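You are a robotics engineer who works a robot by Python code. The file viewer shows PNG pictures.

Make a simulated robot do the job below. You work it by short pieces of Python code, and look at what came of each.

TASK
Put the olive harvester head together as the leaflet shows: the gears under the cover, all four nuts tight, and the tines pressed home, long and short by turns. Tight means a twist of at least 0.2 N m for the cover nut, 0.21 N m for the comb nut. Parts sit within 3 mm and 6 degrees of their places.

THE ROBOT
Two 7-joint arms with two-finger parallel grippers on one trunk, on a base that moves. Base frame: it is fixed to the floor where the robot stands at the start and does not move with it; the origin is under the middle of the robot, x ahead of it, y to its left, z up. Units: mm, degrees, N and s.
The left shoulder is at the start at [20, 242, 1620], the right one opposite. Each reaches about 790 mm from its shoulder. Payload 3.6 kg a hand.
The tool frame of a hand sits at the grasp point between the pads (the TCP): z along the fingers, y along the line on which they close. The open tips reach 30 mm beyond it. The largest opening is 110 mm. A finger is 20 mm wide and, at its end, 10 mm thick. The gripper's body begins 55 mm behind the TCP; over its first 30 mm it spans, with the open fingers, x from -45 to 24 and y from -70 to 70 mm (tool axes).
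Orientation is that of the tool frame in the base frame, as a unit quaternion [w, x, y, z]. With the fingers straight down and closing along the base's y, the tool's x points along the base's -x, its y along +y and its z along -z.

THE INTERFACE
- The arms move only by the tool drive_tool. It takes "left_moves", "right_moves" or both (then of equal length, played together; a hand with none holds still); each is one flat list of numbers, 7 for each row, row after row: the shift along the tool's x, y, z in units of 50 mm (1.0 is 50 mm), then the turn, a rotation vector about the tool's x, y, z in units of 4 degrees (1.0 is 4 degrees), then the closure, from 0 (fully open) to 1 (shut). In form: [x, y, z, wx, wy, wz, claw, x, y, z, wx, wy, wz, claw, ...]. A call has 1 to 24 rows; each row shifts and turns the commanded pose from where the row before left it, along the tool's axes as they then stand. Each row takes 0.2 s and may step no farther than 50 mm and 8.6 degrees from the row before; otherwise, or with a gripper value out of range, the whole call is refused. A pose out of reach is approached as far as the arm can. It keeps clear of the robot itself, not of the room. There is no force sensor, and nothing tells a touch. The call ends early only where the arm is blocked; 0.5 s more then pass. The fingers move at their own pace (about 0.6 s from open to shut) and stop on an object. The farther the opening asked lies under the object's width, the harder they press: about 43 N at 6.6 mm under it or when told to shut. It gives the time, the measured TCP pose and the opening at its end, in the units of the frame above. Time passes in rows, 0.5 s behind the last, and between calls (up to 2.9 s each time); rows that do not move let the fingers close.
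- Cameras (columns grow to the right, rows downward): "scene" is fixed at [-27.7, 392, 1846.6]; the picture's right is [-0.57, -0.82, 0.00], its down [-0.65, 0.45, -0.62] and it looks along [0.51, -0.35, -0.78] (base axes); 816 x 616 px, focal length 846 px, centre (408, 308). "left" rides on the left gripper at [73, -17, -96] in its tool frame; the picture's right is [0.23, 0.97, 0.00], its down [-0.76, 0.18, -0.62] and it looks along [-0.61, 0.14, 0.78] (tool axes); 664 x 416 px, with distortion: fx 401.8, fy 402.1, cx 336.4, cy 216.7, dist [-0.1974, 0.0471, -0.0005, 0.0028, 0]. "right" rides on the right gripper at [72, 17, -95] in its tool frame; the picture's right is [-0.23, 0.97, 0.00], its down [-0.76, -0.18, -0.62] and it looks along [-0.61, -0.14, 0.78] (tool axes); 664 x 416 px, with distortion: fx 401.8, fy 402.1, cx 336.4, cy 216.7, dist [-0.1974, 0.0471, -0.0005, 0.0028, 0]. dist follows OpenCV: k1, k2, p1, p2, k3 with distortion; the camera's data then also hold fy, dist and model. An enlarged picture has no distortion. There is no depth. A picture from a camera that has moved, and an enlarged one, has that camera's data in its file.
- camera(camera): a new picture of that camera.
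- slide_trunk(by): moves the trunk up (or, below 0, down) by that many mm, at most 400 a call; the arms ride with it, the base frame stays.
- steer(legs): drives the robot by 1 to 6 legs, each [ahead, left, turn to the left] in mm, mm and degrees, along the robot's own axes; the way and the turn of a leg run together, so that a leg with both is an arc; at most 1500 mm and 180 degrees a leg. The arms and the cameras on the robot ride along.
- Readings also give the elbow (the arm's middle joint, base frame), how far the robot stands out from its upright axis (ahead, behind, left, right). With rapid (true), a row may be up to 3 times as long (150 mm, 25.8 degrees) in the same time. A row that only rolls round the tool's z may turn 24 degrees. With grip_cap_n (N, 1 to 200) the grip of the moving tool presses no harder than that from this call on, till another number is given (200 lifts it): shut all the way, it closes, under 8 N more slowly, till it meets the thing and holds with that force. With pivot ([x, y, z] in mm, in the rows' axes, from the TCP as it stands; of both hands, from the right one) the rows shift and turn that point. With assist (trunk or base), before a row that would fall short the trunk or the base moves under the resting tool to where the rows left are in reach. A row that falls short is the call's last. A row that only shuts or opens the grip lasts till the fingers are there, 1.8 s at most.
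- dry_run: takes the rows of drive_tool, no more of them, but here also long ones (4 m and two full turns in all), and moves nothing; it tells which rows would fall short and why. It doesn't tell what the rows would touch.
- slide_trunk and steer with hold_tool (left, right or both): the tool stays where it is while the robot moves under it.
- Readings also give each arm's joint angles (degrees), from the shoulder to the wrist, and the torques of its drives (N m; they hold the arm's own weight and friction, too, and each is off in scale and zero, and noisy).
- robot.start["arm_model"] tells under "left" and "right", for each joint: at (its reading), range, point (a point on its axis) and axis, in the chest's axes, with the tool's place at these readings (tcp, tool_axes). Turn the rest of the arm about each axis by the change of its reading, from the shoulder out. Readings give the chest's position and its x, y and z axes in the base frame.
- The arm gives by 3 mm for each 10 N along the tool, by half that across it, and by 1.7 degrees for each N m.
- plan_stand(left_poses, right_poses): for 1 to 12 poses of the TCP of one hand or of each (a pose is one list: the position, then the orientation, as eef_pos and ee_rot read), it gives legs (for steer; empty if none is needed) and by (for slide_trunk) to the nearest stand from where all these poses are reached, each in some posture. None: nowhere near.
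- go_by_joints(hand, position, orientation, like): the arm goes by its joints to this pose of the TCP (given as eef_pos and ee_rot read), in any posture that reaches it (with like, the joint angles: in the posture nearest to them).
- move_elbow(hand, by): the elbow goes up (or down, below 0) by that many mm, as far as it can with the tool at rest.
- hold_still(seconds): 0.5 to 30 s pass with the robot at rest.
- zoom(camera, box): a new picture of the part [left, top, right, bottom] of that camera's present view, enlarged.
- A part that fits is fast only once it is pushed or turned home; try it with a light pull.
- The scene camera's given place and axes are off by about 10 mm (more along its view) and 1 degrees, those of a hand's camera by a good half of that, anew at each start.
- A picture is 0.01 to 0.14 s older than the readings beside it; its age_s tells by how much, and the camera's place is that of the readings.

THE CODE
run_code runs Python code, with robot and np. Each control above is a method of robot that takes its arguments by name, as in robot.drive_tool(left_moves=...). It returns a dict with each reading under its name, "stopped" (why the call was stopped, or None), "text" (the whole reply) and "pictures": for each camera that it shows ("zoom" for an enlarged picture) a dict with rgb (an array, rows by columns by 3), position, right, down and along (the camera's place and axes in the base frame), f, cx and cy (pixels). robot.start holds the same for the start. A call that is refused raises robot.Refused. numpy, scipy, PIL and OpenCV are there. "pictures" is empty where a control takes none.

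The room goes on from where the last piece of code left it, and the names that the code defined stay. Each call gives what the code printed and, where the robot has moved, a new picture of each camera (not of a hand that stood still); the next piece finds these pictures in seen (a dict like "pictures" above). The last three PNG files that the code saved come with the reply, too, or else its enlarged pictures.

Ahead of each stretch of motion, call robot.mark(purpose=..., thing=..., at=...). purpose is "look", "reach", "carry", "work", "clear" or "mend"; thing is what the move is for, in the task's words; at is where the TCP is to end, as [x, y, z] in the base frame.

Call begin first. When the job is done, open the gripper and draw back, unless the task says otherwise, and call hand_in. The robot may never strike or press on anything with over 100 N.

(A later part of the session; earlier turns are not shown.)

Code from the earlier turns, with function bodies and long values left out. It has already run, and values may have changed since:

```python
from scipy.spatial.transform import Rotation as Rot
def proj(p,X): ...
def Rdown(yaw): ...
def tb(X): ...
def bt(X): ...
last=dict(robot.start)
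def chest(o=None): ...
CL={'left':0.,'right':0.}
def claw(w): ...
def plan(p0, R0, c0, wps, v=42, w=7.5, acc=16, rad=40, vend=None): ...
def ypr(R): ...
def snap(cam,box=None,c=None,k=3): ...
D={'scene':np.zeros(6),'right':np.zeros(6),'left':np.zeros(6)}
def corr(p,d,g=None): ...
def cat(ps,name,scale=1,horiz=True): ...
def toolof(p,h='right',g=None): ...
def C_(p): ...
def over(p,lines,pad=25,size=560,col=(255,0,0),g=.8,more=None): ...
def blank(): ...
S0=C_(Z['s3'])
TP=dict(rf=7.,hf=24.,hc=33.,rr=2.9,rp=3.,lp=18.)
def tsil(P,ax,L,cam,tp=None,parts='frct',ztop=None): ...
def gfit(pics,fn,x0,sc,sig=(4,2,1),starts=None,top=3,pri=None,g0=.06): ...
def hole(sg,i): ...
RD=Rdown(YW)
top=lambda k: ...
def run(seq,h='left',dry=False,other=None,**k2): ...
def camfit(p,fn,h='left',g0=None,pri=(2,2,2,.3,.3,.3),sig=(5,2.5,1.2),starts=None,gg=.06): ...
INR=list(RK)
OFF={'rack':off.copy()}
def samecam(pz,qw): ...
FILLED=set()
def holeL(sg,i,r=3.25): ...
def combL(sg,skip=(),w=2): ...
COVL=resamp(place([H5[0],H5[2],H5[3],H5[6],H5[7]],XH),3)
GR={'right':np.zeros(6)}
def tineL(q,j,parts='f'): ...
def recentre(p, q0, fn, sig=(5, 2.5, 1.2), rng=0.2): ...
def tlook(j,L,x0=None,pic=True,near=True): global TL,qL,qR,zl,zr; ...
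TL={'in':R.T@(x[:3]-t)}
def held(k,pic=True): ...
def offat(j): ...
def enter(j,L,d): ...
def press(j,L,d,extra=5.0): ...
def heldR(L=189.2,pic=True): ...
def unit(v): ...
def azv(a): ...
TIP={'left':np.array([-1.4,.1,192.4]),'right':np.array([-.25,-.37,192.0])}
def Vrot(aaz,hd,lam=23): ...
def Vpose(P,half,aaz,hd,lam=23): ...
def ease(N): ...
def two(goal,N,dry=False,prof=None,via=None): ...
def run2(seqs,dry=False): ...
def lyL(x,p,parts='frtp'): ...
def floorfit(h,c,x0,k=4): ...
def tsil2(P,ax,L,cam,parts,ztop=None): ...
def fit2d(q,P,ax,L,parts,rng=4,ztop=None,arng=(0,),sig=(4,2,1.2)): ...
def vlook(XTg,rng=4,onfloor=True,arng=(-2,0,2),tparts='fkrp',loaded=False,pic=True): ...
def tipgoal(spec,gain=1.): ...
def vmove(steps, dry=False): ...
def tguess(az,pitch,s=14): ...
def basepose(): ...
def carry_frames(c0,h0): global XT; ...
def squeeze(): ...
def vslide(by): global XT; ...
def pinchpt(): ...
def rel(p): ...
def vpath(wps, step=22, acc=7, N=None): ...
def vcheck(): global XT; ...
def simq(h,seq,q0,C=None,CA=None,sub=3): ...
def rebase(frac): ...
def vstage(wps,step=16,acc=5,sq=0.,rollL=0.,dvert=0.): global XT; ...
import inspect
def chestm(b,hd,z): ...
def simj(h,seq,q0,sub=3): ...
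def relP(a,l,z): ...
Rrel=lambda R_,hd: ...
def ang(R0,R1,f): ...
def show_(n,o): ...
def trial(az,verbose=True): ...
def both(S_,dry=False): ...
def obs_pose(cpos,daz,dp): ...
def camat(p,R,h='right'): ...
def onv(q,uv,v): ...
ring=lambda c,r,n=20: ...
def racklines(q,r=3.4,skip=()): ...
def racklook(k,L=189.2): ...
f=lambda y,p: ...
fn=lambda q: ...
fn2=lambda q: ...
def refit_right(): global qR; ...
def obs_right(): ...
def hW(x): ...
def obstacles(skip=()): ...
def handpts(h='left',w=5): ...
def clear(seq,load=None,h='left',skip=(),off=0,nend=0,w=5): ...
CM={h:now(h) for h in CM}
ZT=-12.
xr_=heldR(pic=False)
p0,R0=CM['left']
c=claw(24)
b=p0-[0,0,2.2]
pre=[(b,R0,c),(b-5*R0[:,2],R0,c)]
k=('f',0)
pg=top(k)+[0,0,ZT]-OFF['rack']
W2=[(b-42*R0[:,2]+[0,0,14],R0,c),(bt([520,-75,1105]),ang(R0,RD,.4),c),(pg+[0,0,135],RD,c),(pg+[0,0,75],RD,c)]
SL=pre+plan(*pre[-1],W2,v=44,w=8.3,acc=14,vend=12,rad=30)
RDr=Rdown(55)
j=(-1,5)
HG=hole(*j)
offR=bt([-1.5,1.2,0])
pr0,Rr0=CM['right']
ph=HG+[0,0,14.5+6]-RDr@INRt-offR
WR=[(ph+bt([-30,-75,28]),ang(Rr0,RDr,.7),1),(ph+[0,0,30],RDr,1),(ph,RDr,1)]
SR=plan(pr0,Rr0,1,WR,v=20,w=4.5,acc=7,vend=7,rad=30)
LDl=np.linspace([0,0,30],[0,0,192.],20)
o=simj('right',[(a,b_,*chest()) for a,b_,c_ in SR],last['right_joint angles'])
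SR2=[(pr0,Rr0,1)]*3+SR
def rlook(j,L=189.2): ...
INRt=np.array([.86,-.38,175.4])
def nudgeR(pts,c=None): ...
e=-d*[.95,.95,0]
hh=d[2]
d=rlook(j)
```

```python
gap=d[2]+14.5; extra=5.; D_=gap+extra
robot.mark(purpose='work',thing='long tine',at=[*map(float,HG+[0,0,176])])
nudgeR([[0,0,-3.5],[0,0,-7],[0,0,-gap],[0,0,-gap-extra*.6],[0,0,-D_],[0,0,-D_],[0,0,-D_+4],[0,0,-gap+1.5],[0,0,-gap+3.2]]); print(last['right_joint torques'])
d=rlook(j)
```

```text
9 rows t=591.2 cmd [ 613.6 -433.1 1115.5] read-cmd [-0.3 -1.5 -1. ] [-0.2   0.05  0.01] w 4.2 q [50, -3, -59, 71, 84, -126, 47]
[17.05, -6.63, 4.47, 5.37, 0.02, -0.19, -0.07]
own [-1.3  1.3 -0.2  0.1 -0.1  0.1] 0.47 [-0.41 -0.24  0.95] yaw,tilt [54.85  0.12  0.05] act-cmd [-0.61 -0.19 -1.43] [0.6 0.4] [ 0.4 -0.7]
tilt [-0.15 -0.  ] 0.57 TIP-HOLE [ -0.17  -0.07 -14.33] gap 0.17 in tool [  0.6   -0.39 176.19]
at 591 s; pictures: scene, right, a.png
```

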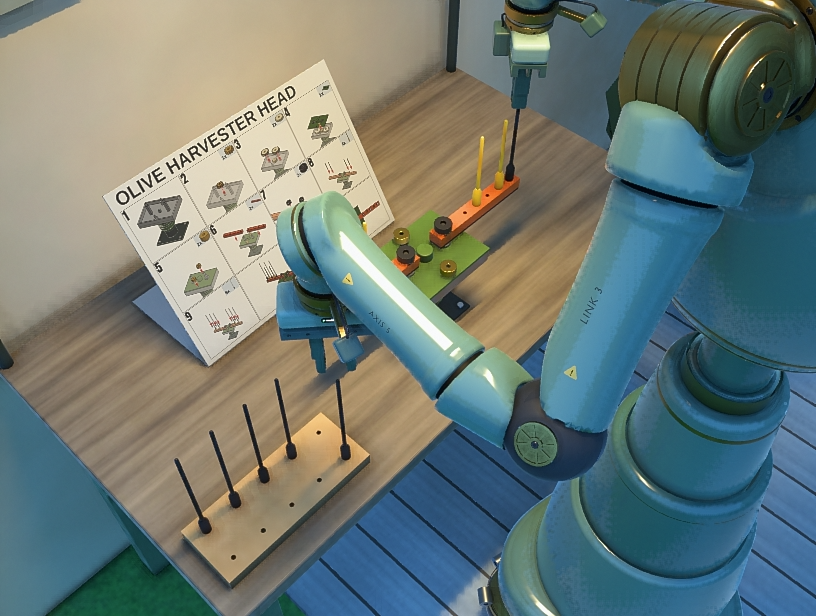

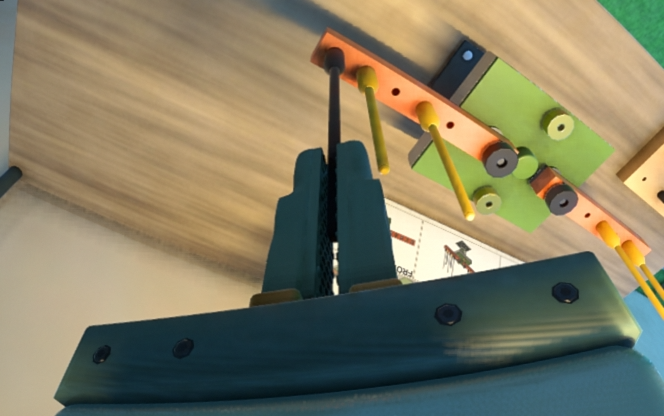

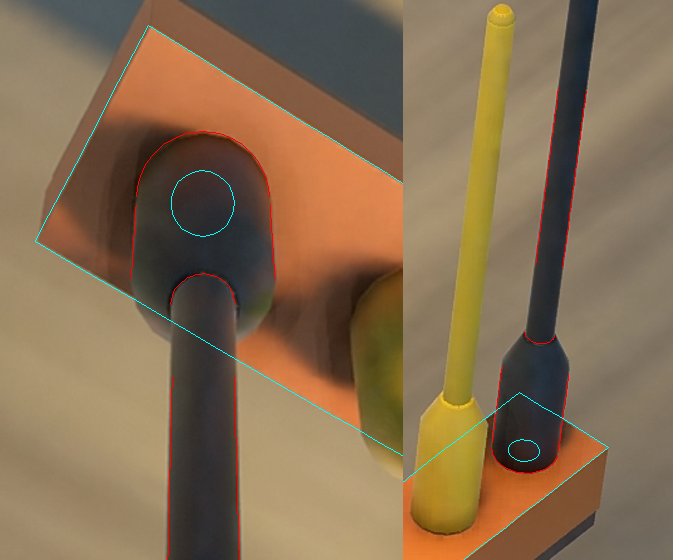

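```python
FILLED.add((-1,5))
p=snap('left',box=[280,0,620,213]); g,s=camfit(p,racklines,starts=[np.r_[a,b,0,0,0,0.] for a,b in((0,0),(3,0),(2,2),(2,-2))]); t,R=toolof(p,'left',g); q=corr(p,D['left'],g)
print(g.round(2),round(s,2),'top in tool',R.T@(top(('f',0))-t),'act-cmd',tb(t-CM['left'][0]),ypr(R)); over(q,racklines(q),size=700).save('a.png'); OFFR=t-CM['left'][0]
Po,Ro=obs_pose(bt([352,-590,1075.]),-13,3); qq_=camat(Po,Ro); print(tb(Po).round(),ypr(Ro),[proj(qq_,x).round().tolist() for x in(hole(-1,5),hole(-1,3),hole(-1,1),hole(1,1),hole(1,5),hole(1,5)+[0,0,60],bt([553,-160,912.]))])
pr0,Rr0=CM['right']; c=claw(24)
WR=[(pr0+[0,0,72],Rr0,c),(bt([520,-475,1180]),ang(Rr0,Ro,.4),claw(60)),(Po,Ro,0)]
SR=[(pr0,Rr0,c)]+plan(pr0,Rr0,c,WR,v=36,w=6,acc=10,vend=9,rad=28); print(len(SR)); clear(SR[5:],h='right',w=60)
o=simj('right',[(a,b_,*chest()) for a,b_,c_ in SR],last['right_joint angles']); print(o[-1].round()); run(SR,h='right',dry=True)
```

```text
[ 2.83  0.73 -0.44 -0.    0.11 -0.11] 0.53 top in tool [-0.72  0.71 62.26] act-cmd [ 2.09 -0.93 -0.14] [-29.92  -0.55   0.26]
[ 421. -496. 1046.] [74.56 17.65 32.87] [[176.0, 149.0], [228.0, 163.0], [271.0, 174.0], [370.0, 201.0], [406.0, 211.0], [412.0, 250.0], [405.0, 167.0]]
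15
   hand {(-1, 5): 39, (-1, 4): 102, (-1, 2): 119, 'combs': 164, 'cover': 223}
[  -4.   31.  -39.  122.   58.  -74.  -10.  121. -757. 1184.    0.]
15 rows: every row is in reach
at 591 s; pictures: scene, a.png
```

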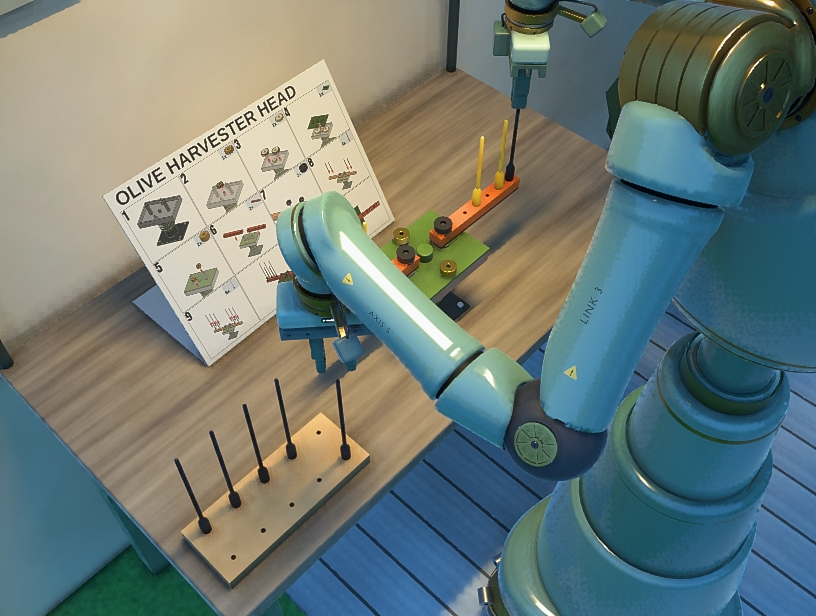

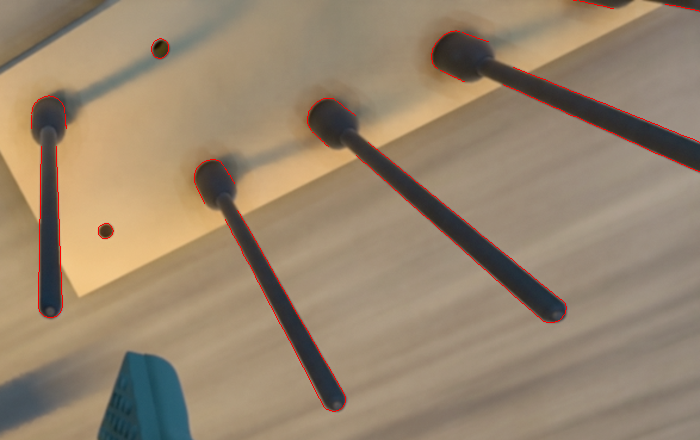

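```python
Po,Ro=obs_pose(bt([352,-590,1075.]),-17,3)
WR=[(pr0+[0,0,72],Rr0,c),(bt([520,-475,1180]),ang(Rr0,Ro,.4),claw(60)),(Po,Ro,0)]
SR=[(pr0,Rr0,c)]+plan(pr0,Rr0,c,WR,v=36,w=6,acc=10,vend=9,rad=28)
k=('f',0); OFF={'rack':bt([2.3,-.9,.2])}; pg=top(k)+[0,0,ZT]-OFF['rack']; p0,R0=CM['left']
SL=plan(p0,R0,c,[(pg,RD,c)],v=20,acc=7,vend=7); SL=[(p0,R0,c)]*(len(SR)-len(SL))+SL
robot.mark(purpose='reach',thing='long tine',at=[*map(float,top(k)+[0,0,ZT])])
def lift(k):
    p0,R0=CM['left']
    robot.mark(purpose='carry',thing='long tine',at=[*map(float,hole(*NEXT)+[0,0,189.2+ZT])])
    run([(p0,R0,1)]+plan(p0,R0,1,[(p0+[0,0,45],R0,1)],v=16,acc=7)); INR.remove(k); return held(k)
NEXT=(-1,3)
if both({'left':SL,'right':SR}):
    x=held(k,pic=False)
    if abs(x[0])<3 and abs(x[1])<2: x=lift(k)
RB=[185,110,465,285]
qR,gr,s,fnr=obs_right(); print(gr.round(2),s,refit_right()); GR['right']=gr; over(qR,fnr(qR),size=800).save('b.png')
```

```text
['every row is in reach']
left cmd [504.7  34.5 978. ] read-cmd [-0.3 -2.1  0.9] w 24.1 q [-17, 23, 23, 101, 64, -112, -9] elbow [ 217.   -1. 1190.]
right cmd [ 427.3 -500.7 1045.7] read-cmd [ 0.7 -0.8  0.1] w 108.6 q [-3, 32, -40, 122, 54, -72, -5] elbow [ 129. -765. 1191.]
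t 594.6 extra 0.3
in hand [-2.91  1.43  0.37 -0.11] 0.45
6 rows t=596.5 cmd [ 504.7   34.5 1023. ] read-cmd [-0.3 -2.3  0.5] [ 0.12 -0.35  0.1 ] w 4.3 q [-18, 25, 25, 108, 73, -123, -1]
in hand [-2.69  0.04  0.24  0.03] 0.53
[-1.72  2.19  0.2  -0.12 -0.01 -0.04] 0.5618319174019374 (array([-0.13,  0.02,  0.07, -0.01, -0.  , -0.02]), np.float64(0.5610338414888407))
at 596 s; pictures: scene, right, left, a.png, b.png
```

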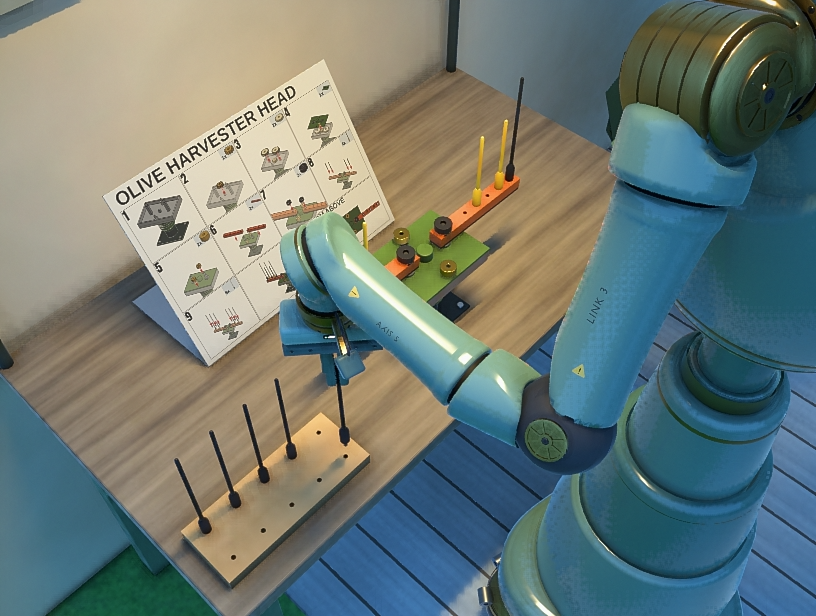

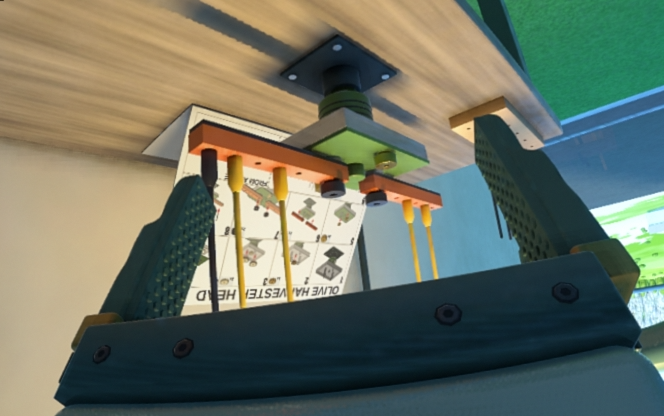

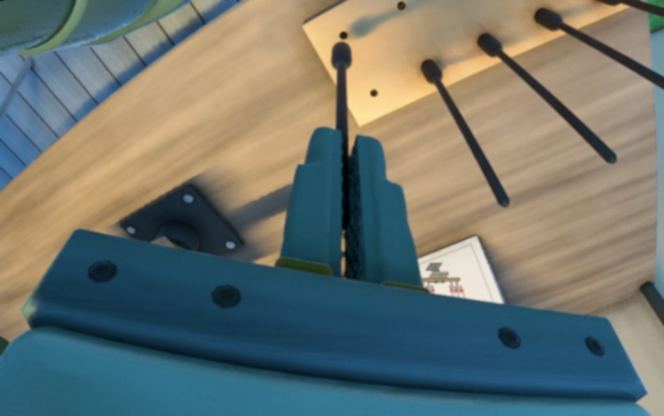

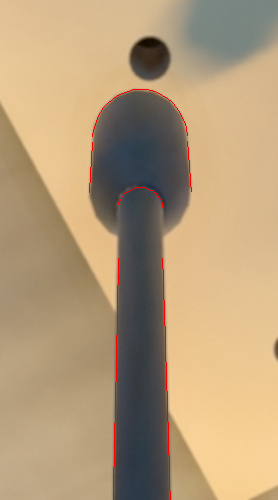

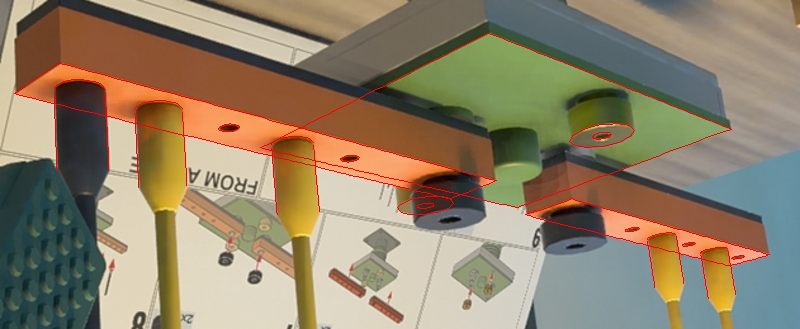

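```python
src=inspect.getsource(tlook).replace("box=[215,115,410,250]","box=RB"); exec(src)
def carry2(j,via,hov=5.,v=32,dry=False,off=None):
    L=189.2; p0,R0=CM['left']; HG=hole(*j); off=offat(j) if off is None else off; ph=HG+[0,0,14.5+hov]-RD@TL['in']-off
    wps=[(np.array(v_,float),RD,1) for v_ in via]+[(ph+bt([58,0,38]),RD,1),(ph+[0,0,34],RD,1),(ph,RD,1)]
    seq=plan(p0,R0,1,wps,v=v,acc=9,vend=8,rad=32); clear([(p0,R0,1)]+seq,np.linspace([0,0,30],TL['in']+[0,0,14.5],20),off=off,nend=4)
    if not run(seq,dry=True) or dry: return seq
    robot.mark(purpose='carry',thing='long tine',at=[*map(float,HG+[0,0,L+ZT])])
    run(seq)
    if last['left_grip_width']<2.5: print('LOST'); return
    d=tlook(j,L); OFF[j]=TL['t']-CM['left'][0]; return d
j=(-1,3); p0=CM['left'][0]
seq=carry2(j,[bt([600,20,1110]),bt([676,-35,1165])],dry=True,off=bt([2,0,1])); print([tb(s[0]).round().tolist() for s in seq[-8:]])
o=simj('left',[(a,b_,*chest()) for a,b_,c_ in seq],last['left_joint angles']); print(o[::5].round().astype(int).tolist(),o[-1].round()); blank()
```

```text
hand {(-1, 5): 34, (-1, 2): 39, (-1, 4): 40, ('b', 1): 50, (1, 4): 64}
   load {'combs': 27, 'rack': 30, (-1, 2): 42, (-1, 4): 46, 'nuts': 50}
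25 rows: every row is in reach
[[669.0, -312.0, 1171.0], [669.0, -344.0, 1172.0], [663.0, -370.0, 1172.0], [641.0, -380.0, 1171.0], [616.0, -380.0, 1166.0], [610.0, -380.0, 1152.0], [610.0, -380.0, 1139.0], [610.0, -380.0, 1134.0]]
[[-17, 26, 25, 108, 74, -124, 0, 222, 11, 1192, 0], [3, 38, 13, 103, 96, -144, 24, 330, 41, 1222, 0], [28, 40, -13, 97, 108, -150, 48, 425, 18, 1259, 0], [41, 27, -34, 96, 108, -151, 69, 475, -61, 1261, 0], [47, 12, -45, 89, 105, -151, 82, 492, -152, 1263, 0]] [  39.   11.  -45.   94.   97. -149.   80.  464. -147. 1233.    0.]
at 596 s; pictures: scene, a.png
```

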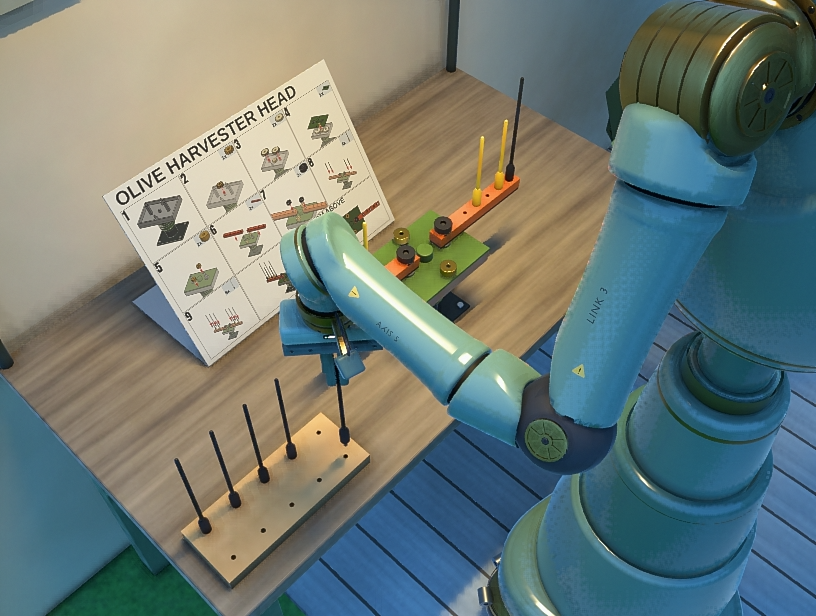

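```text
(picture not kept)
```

```python
d=carry2(j,[bt([600,28,1128]),bt([678,-22,1170])],v=34,off=bt([2,0,1]))
```

```text
hand {(-1, 5): 34, (-1, 2): 39, (-1, 4): 40, ('b', 1): 51, (1, 4): 79}
   load {'rack': 30, (-1, 2): 41, 'combs': 41, (-1, 4): 45, 'nuts': 50}
25 rows: every row is in reach
25 rows t=602.1 cmd [ 609.7 -380.1 1134.3] read-cmd [ 2.7 -0.2  0.2] [ 0.21 -0.39 -0.13] w 4.3 q [45, 16, -53, 93, 98, -138, 78]
R cam [-0.22 -0.56 -0.54  0.   -0.02  0.01] 0.52 [0.7 0.4] L 0.25 [0.5 0.4] tool [ 612.46 -379.13 1134.44] [-29.84  -0.47  -0.06] act-cmd [2.75 0.99 0.09]
tilt [0.18 0.46] 0.43 in tool [ -2.84  -0.25 178.24] TIP-HOLE [-0.85  0.38  3.75] ferrule gap 18.25
at 602 s; pictures: scene, left, a.png
```

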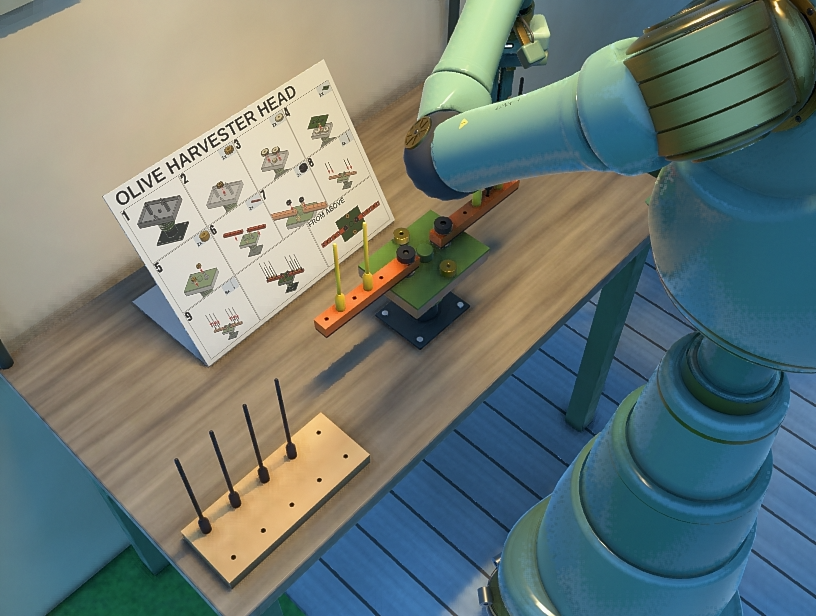

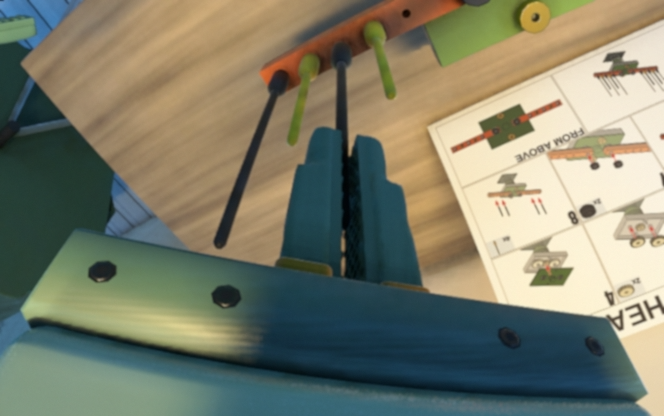

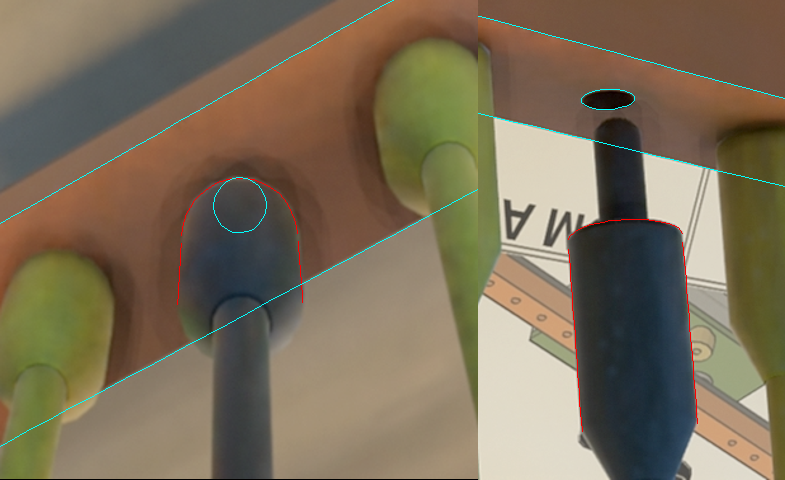

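```python
L=189.2
d=enter(j,L,d)
if d[2]<-3 and np.hypot(*d[:2])<.6:
    tq=last['left_joint torques']; d=press(j,L,d); print(tq,last['left_joint torques'])
```

```text
5 rows t=603.3 cmd [ 610.5 -380.5 1125.1] read-cmd [ 3.2 -0.3  1.6] [ 0.15 -0.41 -0.01] w 4.3 q [44, 15, -53, 92, 96, -136, 76]
R cam [-0.21  0.06 -0.15  0.01 -0.08  0.03] 0.52 [0.4 0.3] L 0.25 [0.5 0.4] tool [ 613.27 -379.35 1126.16] [-29.86  -0.49  -0.1 ] act-cmd [2.8  1.12 1.06]
tilt [0.4  0.36] 0.39 in tool [ -2.77  -0.27 178.33] TIP-HOLE [-0.2   0.09 -4.62] ferrule gap 9.88
9 rows t=605.3 cmd [ 610.5 -380.5 1118.4] read-cmd [ 2.4 -0.7 -2.1] [ 0.17 -0.35 -0.24] w 4.3 q [42, 15, -51, 91, 93, -135, 73]
R cam [ 0.15  0.07 -0.48  0.05  0.02 -0.04] 0.5 [0.4 0.4] L 0.25 [0.5 0.1] tool [ 613.09 -379.44 1116.46] [-29.94  -0.36  -0.14] act-cmd [ 2.62  1.03 -1.95]
tilt [0.06 0.41] 0.38 in tool [ -2.6   -0.17 178.37] TIP-HOLE [  0.04   0.05 -14.35] ferrule gap 0.15
[9.55, -1.3, 5.45, 2.29, -0.04, -0.13, -0.12] [11.72, -2.36, 6.29, 4.03, -0.1, -0.23, -0.14]
at 605 s; pictures: scene, left, a.png
```

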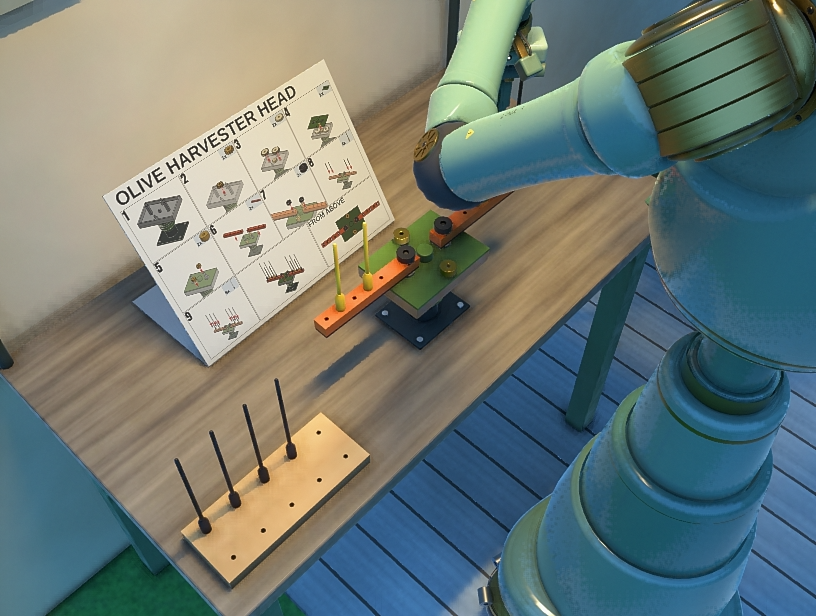

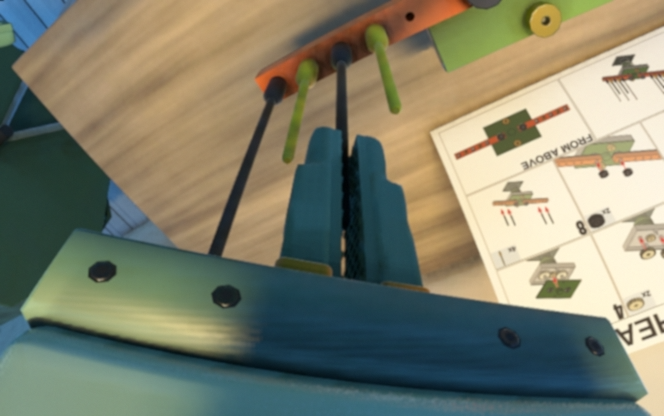

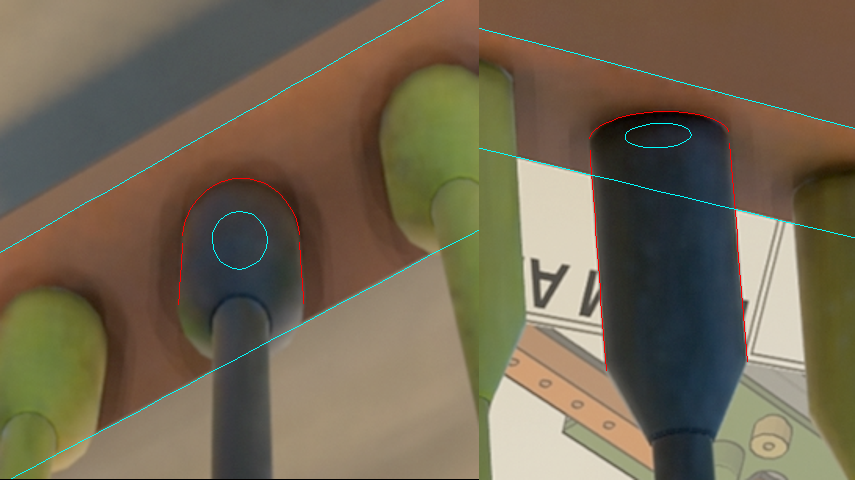

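```python
def refetch(j,k,nxt):
    global NEXT
    NEXT=nxt; FILLED.add(j); TL.pop('in',None); p0,R0=CM['left']; c=claw(24); b=p0-[0,0,2.]; pg=top(k)+[0,0,ZT]-OFF['rack']
    W_=[(b+[0,0,88],RD,c),(pg+[0,0,165],RD,c),(pg,RD,c)]
    seq=[(b,R0,c)]+plan(b,R0,c,W_,v=46,acc=13,vend=9,rad=38); clear(seq[3:-4],w=24); print(len(seq),[tb(s[0]).round().tolist() for s in seq[:6]])
    if not run(seq,dry=True): return
    robot.mark(purpose='reach',thing='long tine',at=[*map(float,top(k)+[0,0,ZT])])
    run(seq); x=held(k,pic=False)
    if abs(x[0])<4 and abs(x[1])<2.5: return lift(k)
x=refetch(j,('b',1),(-1,1))
```

```text
hand {(-1, 3): 26, (-1, 5): 39, ('b', 1): 44, ('b', 2): 48, (1, 4): 68}
21 [[610.0, -380.0, 1116.0], [610.0, -380.0, 1125.0], [610.0, -380.0, 1147.0], [610.0, -379.0, 1180.0], [608.0, -357.0, 1200.0], [603.0, -313.0, 1196.0]]
21 rows: every row is in reach
21 rows t=609.9 cmd [559.6  84.4 978. ] read-cmd [-1.2  0.5 -1.9] [ 0.22 -0.49 -0.21] w 24.2 q [-11, 52, -2, 83, 78, -87, -9]
in hand [-3.81  1.71  0.23 -0.26] 0.43
6 rows t=611.7 cmd [ 559.6   84.4 1023. ] read-cmd [ 0.3 -1.2  0.7] [ 0.16 -0.48 -0.14] w 4.3 q [-16, 58, 2, 92, 85, -91, -3]
in hand [-3.72  0.15  0.45 -0.03] 0.52
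at 612 s; pictures: scene, left, a.png
```

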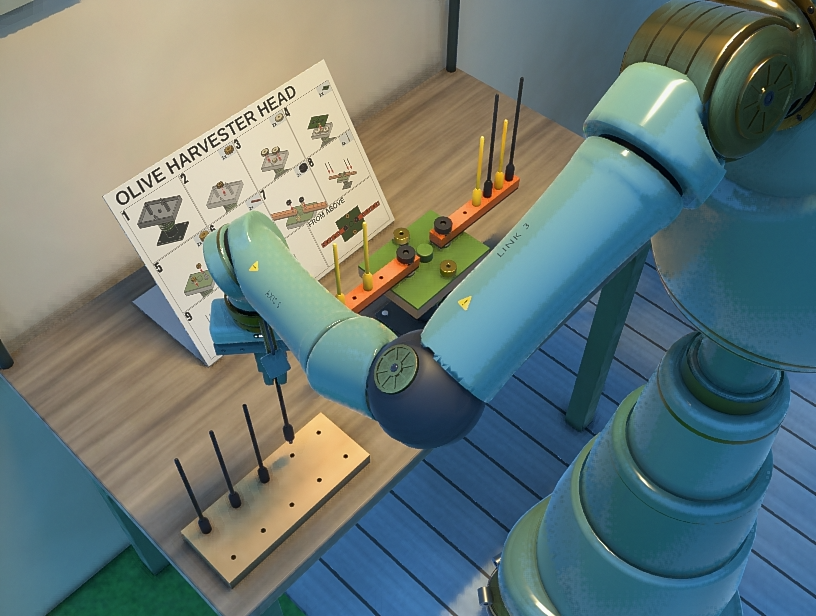

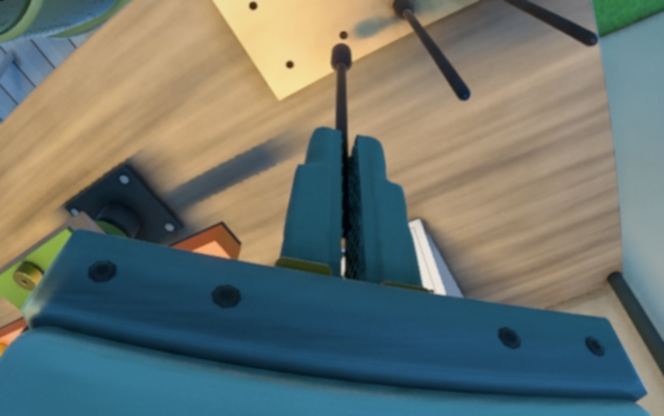

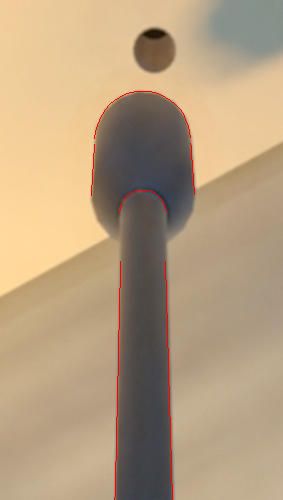

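```python
OFF['rack']=bt([-.3,-.4,-1.]); j=(-1,1)
d=carry2(j,[bt([590,72,1090]),bt([678,-5,1168])],v=34,off=bt([2.5,.8,.2]))
```

```text
hand {('b', 2): 29, (-1, 3): 35, (-1, 2): 41, (-1, 4): 73, ('b', 3): 79}
   load {'rack': 29, 'nuts': 44, (-1, 2): 45, 'combs': 46, ('b', 2): 48}
23 rows: every row is in reach
23 rows t=616.7 cmd [ 608.7 -328.4 1135.3] read-cmd [ 3.4 -1.9 -1.2] [ 0.18 -0.55 -0.06] w 4.3 q [44, 26, -54, 100, 100, -134, 75]
R cam [-0.26  0.1   0.4  -0.03  0.05 -0.02] 0.53 [0.5 0.1] L 0.29 [0.9 0.3] tool [ 611.82 -328.63 1134.03] [-29.99  -0.47   0.02] act-cmd [ 3.08 -0.27 -1.32]
tilt [-0.05  0.31] 0.43 in tool [ -3.18  -0.12 175.31] TIP-HOLE [-1.43 -0.93  6.06] ferrule gap 20.56
at 617 s; pictures: scene, left, a.png
```

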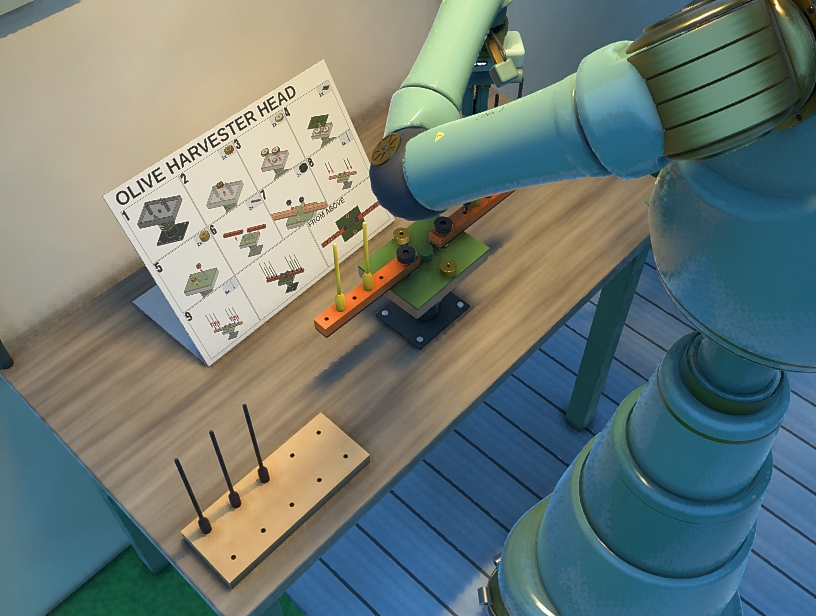

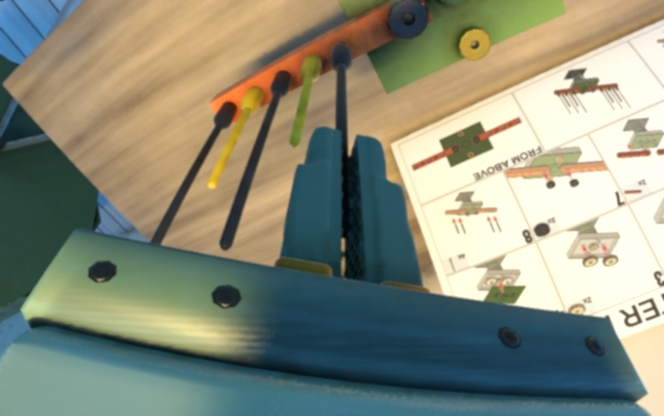

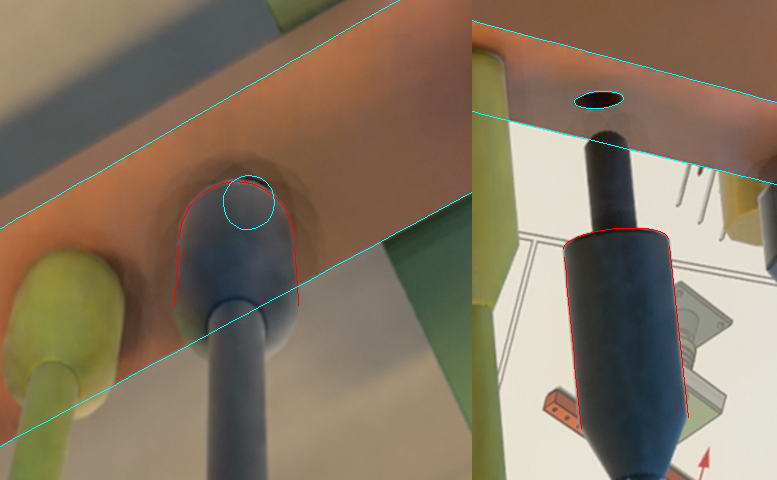

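```python
d=enter(j,L,d)
if d[2]<-3 and np.hypot(*d[:2])<.6:
    tq=last['left_joint torques']; d=press(j,L,d); print(tq,last['left_joint torques'])
```

```text
5 rows t=618.0 cmd [ 610.  -327.5 1123.8] read-cmd [ 2.7 -0.8 -0.1] [ 0.18 -0.53 -0.17] w 4.3 q [43, 25, -53, 99, 98, -132, 72]
R cam [ 0.02  0.05 -0.01  0.01 -0.01  0.02] 0.53 [ 0.1 -0. ] L 0.28 [ 1.1 -0.2] tool [ 613.12 -327.17 1123.94] [-29.99  -0.38  -0.12] act-cmd [3.08 0.36 0.15]
tilt [0.14 0.45] 0.39 in tool [ -3.26  -0.33 175.59] TIP-HOLE [ 0.01 -0.13 -4.3 ] ferrule gap 10.2
9 rows t=620.3 cmd [ 610.  -327.5 1116.8] read-cmd [ 3.  -0.4 -2.1] [ 0.26 -0.51 -0.27] w 4.3 q [42, 25, -53, 98, 95, -130, 70]
R cam [ 0.38 -0.08  0.14  0.    0.06 -0.02] 0.52 [0.6 0.2] L 0.27 [0.7 0.4] tool [ 612.9  -326.84 1114.12] [-30.01  -0.4   -0.17] act-cmd [ 2.86  0.69 -2.66]
tilt [0.04 0.53] 0.37 in tool [ -3.72  -0.17 176.48] TIP-HOLE [  0.19  -0.16 -15.  ] ferrule gap -0.5
[9.37, -0.89, 6.21, 2.46, 0.07, -0.22, -0.11] [11.12, -0.31, 7.29, 3.68, 0.11, -0.31, -0.11]
at 620 s; pictures: scene, left, a.png
```

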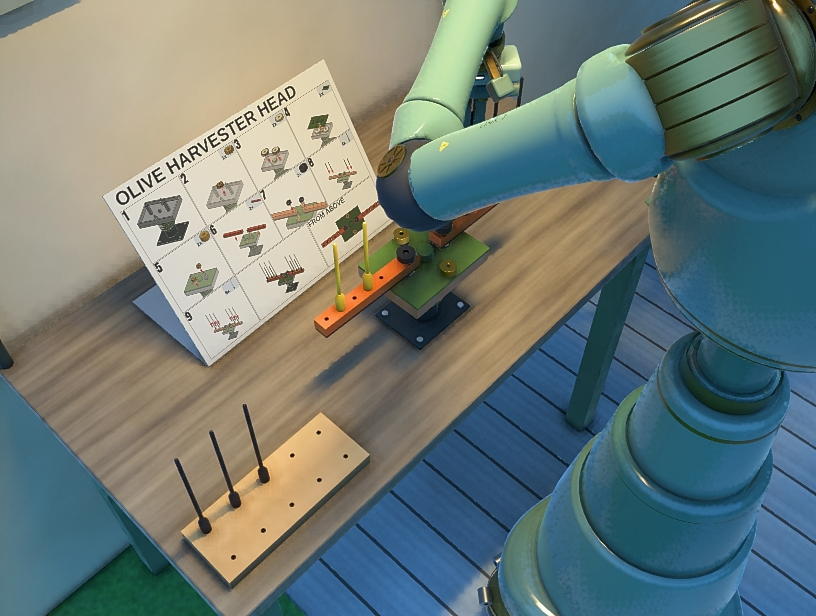

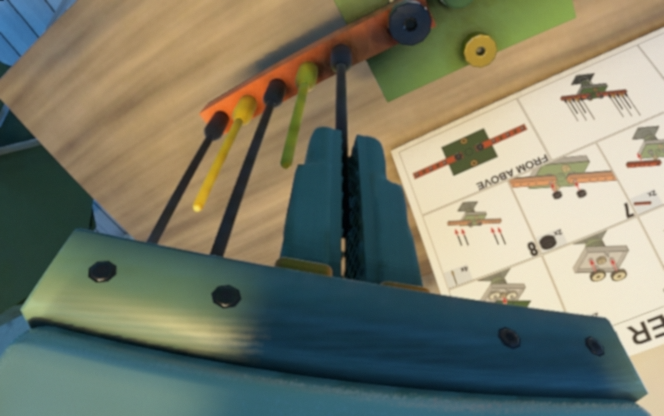

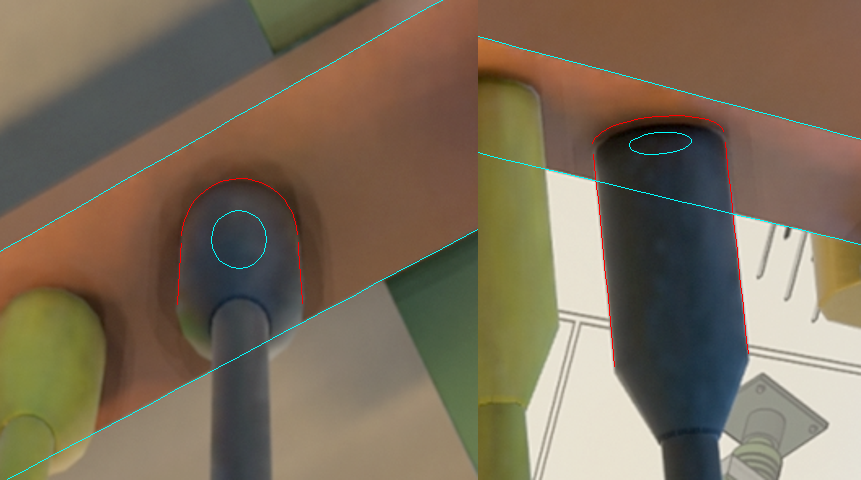

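```python
x=refetch(j,('b',2),(1,1))
```

```text
hand {(-1, 1): 24, (-1, 3): 38, ('b', 2): 44, ('b', 3): 50, (1, 4): 74}
21 [[610.0, -328.0, 1115.0], [610.0, -328.0, 1124.0], [610.0, -328.0, 1145.0], [610.0, -326.0, 1178.0], [608.0, -304.0, 1198.0], [603.0, -261.0, 1194.0]]
21 rows: every row is in reach
21 rows t=624.7 cmd [562.  133.8 979.2] read-cmd [ 0.2 -0.5 -1.1] [ 0.28 -0.38 -0.01] w 24.3 q [-10, 53, 1, 75, 81, -85, -19]
in hand [ 0.74 -1.16  0.18 -0.12] 0.46
6 rows t=626.6 cmd [ 562.   133.8 1024.2] read-cmd [ 0.1 -1.4 -1.3] [ 0.25 -0.22 -0.08] w 4.1 q [-16, 59, 6, 83, 87, -89, -12]
in hand [ 0.46 -0.07  0.35  0.04] 0.55
at 627 s; pictures: scene, left, a.png
```

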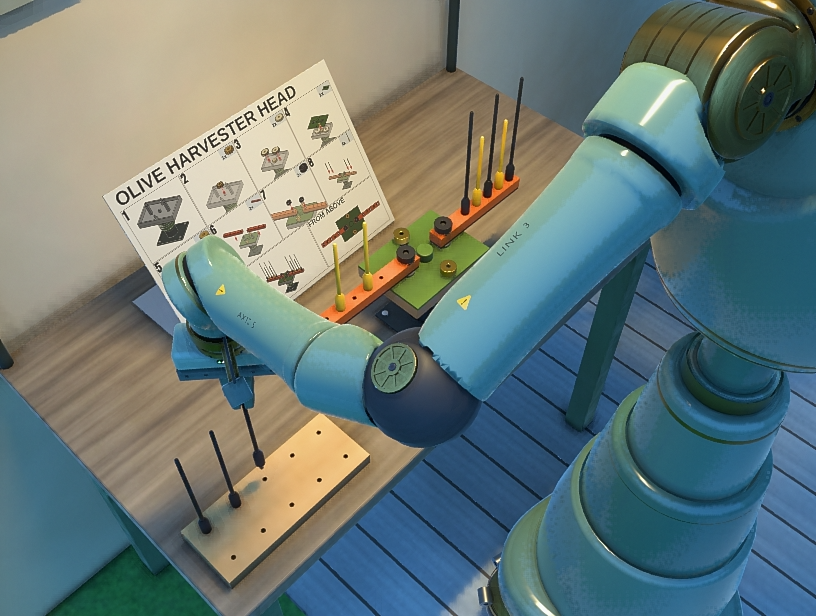

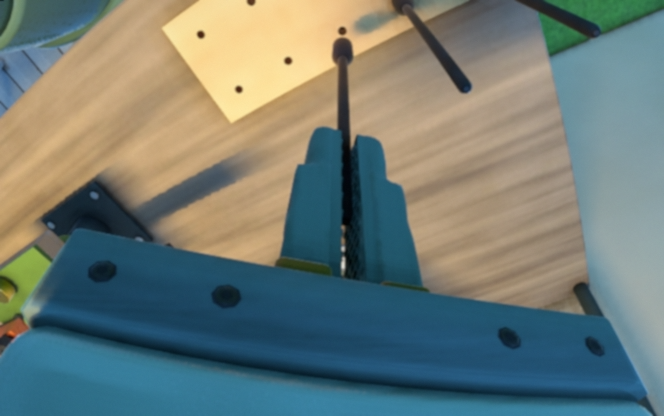

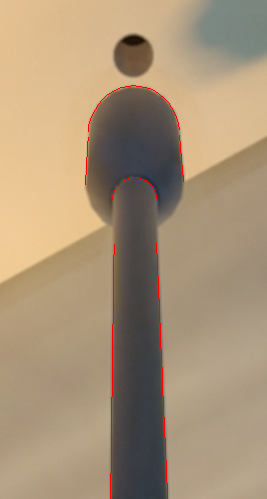

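```python
j=(1,1)
d=carry2(j,[bt([592,112,1090]),bt([676,5,1168])],v=32,off=bt([2.4,0,0]))
```

```text
hand {('b', 3): 31, (1, 2): 40, (1, 4): 71, ('b', 4): 80, (-1, 1): 130}
   load {'rack': 30, (1, 2): 42, 'combs': 46, 'nuts': 48, ('b', 3): 49}
19 rows: every row is in reach
19 rows t=630.8 cmd [ 613.3 -151.2 1135.6] read-cmd [ 3.8 -1.2  1.1] [ 0.2  -0.24 -0.04] w 4.1 q [29, 50, -36, 110, 102, -126, 53]
R cam [ 0.05  0.1   0.23 -0.03  0.04  0.01] 0.54 [0.6 0.8] L 0.35 [0.5 0.2] tool [ 617.3  -151.32 1136.37] [-29.88  -0.4    0.14] act-cmd [ 4.01 -0.1   0.79]
tilt [0.27 0.04] 0.45 in tool [  0.6   -0.12 177.67] TIP-HOLE [0.16 0.37 6.03] ferrule gap 20.53
at 631 s; pictures: scene, left, a.png
```

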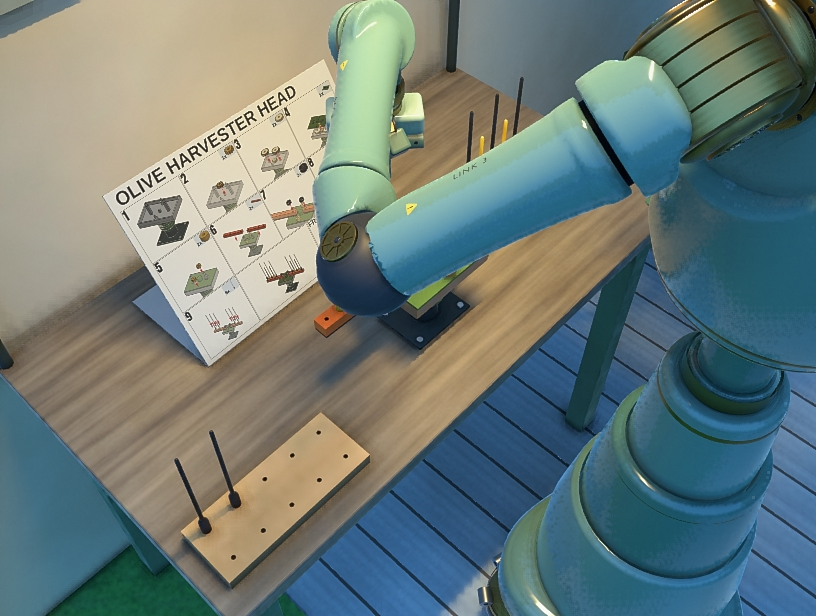

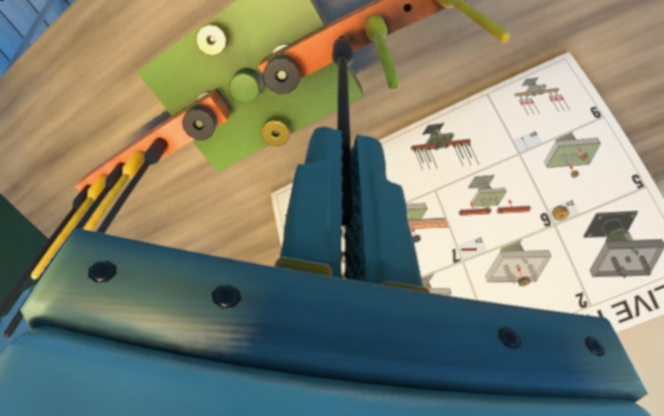

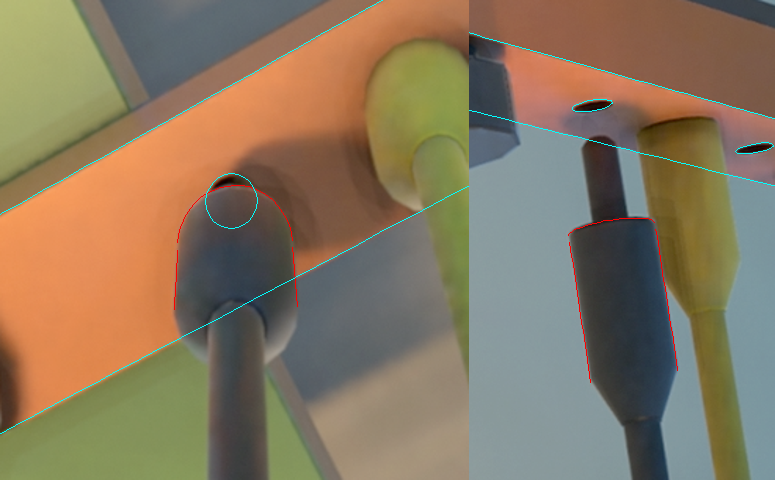

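```python
d=enter(j,L,d)
if d[2]<-3 and np.hypot(*d[:2])<.6:
    tq=last['left_joint torques']; d=press(j,L,d); print(tq,last['left_joint torques'])
```

```text
5 rows t=632.8 cmd [ 613.2 -151.5 1124. ] read-cmd [ 2.5 -1.  -0.9] [ 0.31 -0.22  0.1 ] w 4.1 q [28, 49, -36, 109, 99, -124, 51]
R cam [-0.26 -0.13  0.27  0.01  0.04  0.  ] 0.54 [1.1 1.1] L 0.34 [0.5 0.3] tool [ 616.79 -151.84 1123.83] [-29.86  -0.35   0.25] act-cmd [ 3.64 -0.3  -0.22]
tilt [ 0.35 -0.15] 0.39 in tool [  0.61  -0.09 177.87] TIP-HOLE [-0.2   0.26 -6.71] ferrule gap 7.79
9 rows t=634.8 cmd [ 613.2 -151.5 1119.5] read-cmd [ 2.3 -0.4 -3.8] [ 0.15 -0.19 -0.03] w 4.1 q [26, 48, -35, 109, 97, -123, 50]
R cam [-0.19  0.15  0.25 -0.04  0.   -0.05] 0.53 [0.9 1. ] L 0.34 [0.8 0.1] tool [ 616.1  -151.26 1115.84] [-29.94  -0.23   0.11] act-cmd [ 2.95  0.29 -3.62]
tilt [0.06 0.08] 0.43 in tool [  0.35  -0.01 177.34] TIP-HOLE [ -0.18   0.24 -14.17] ferrule gap 0.33
[7.29, 3.81, 6.21, 2.27, 0.12, -0.16, -0.05] [9.64, 5.63, 8.97, 3.26, 0.22, -0.32, -0.14]
at 635 s; pictures: scene, left, a.png
```

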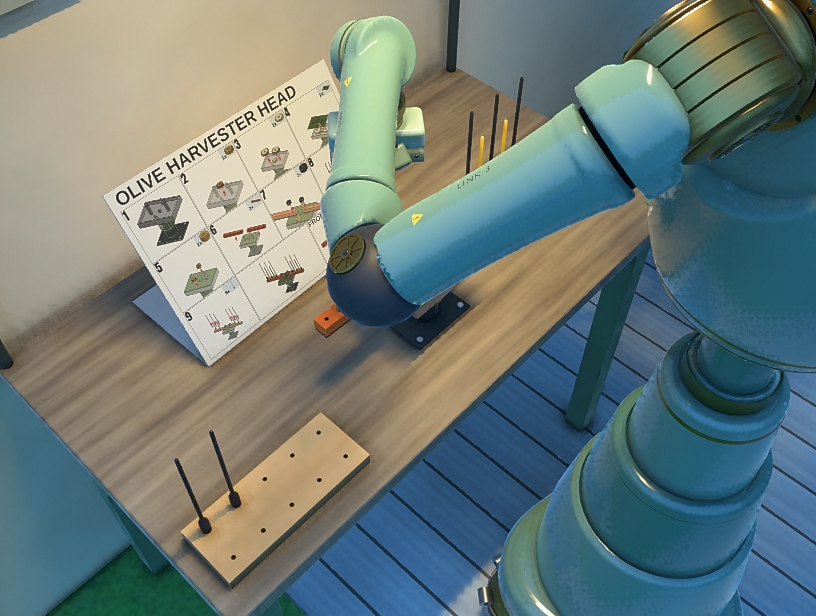

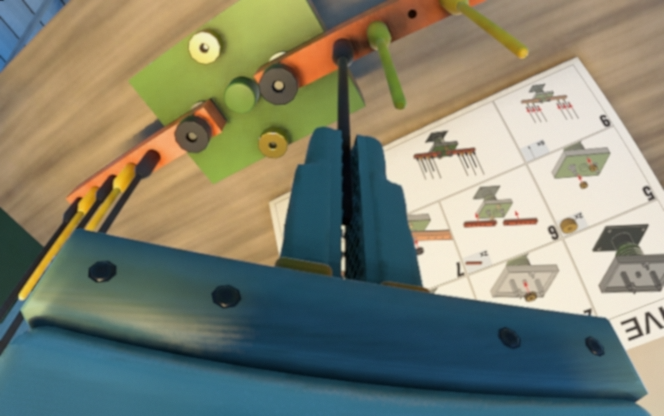

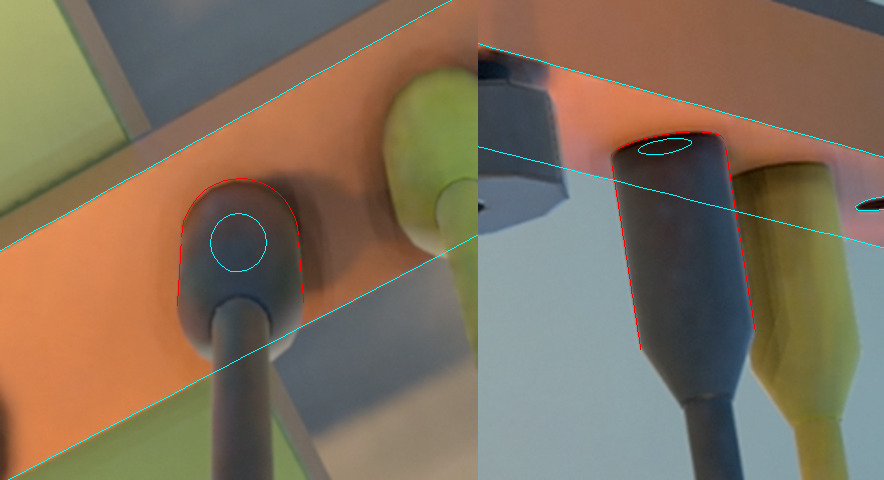

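```python
OFF['rack']=bt([0.2,.3,-1.])
x=refetch(j,('b',3),(1,3))
```

```text
hand {(1, 1): 26, ('b', 3): 46, ('b', 4): 51, (1, 2): 84, (1, 4): 91}
18 [[613.0, -152.0, 1117.0], [613.0, -152.0, 1127.0], [613.0, -152.0, 1149.0], [613.0, -150.0, 1182.0], [609.0, -127.0, 1200.0], [603.0, -83.0, 1193.0]]
18 rows: every row is in reach
18 rows t=639.6 cmd [561.5 183.  979.2] read-cmd [-1.3 -1.4 -1.8] [ 0.23 -0.33 -0.1 ] w 24.5 q [-7, 52, 6, 64, 81, -85, -30]
in hand [ 0.03  1.32  0.63 -0.23] 0.46
6 rows t=641.5 cmd [ 561.5  183.  1024.2] read-cmd [ 0.1 -2.5 -0.4] [ 0.26 -0.26 -0.14] w 4.1 q [-13, 57, 10, 73, 88, -91, -23]
in hand [ 1.36 -0.07  0.37 -0.01] 0.55
at 641 s; pictures: scene, left, a.png
```

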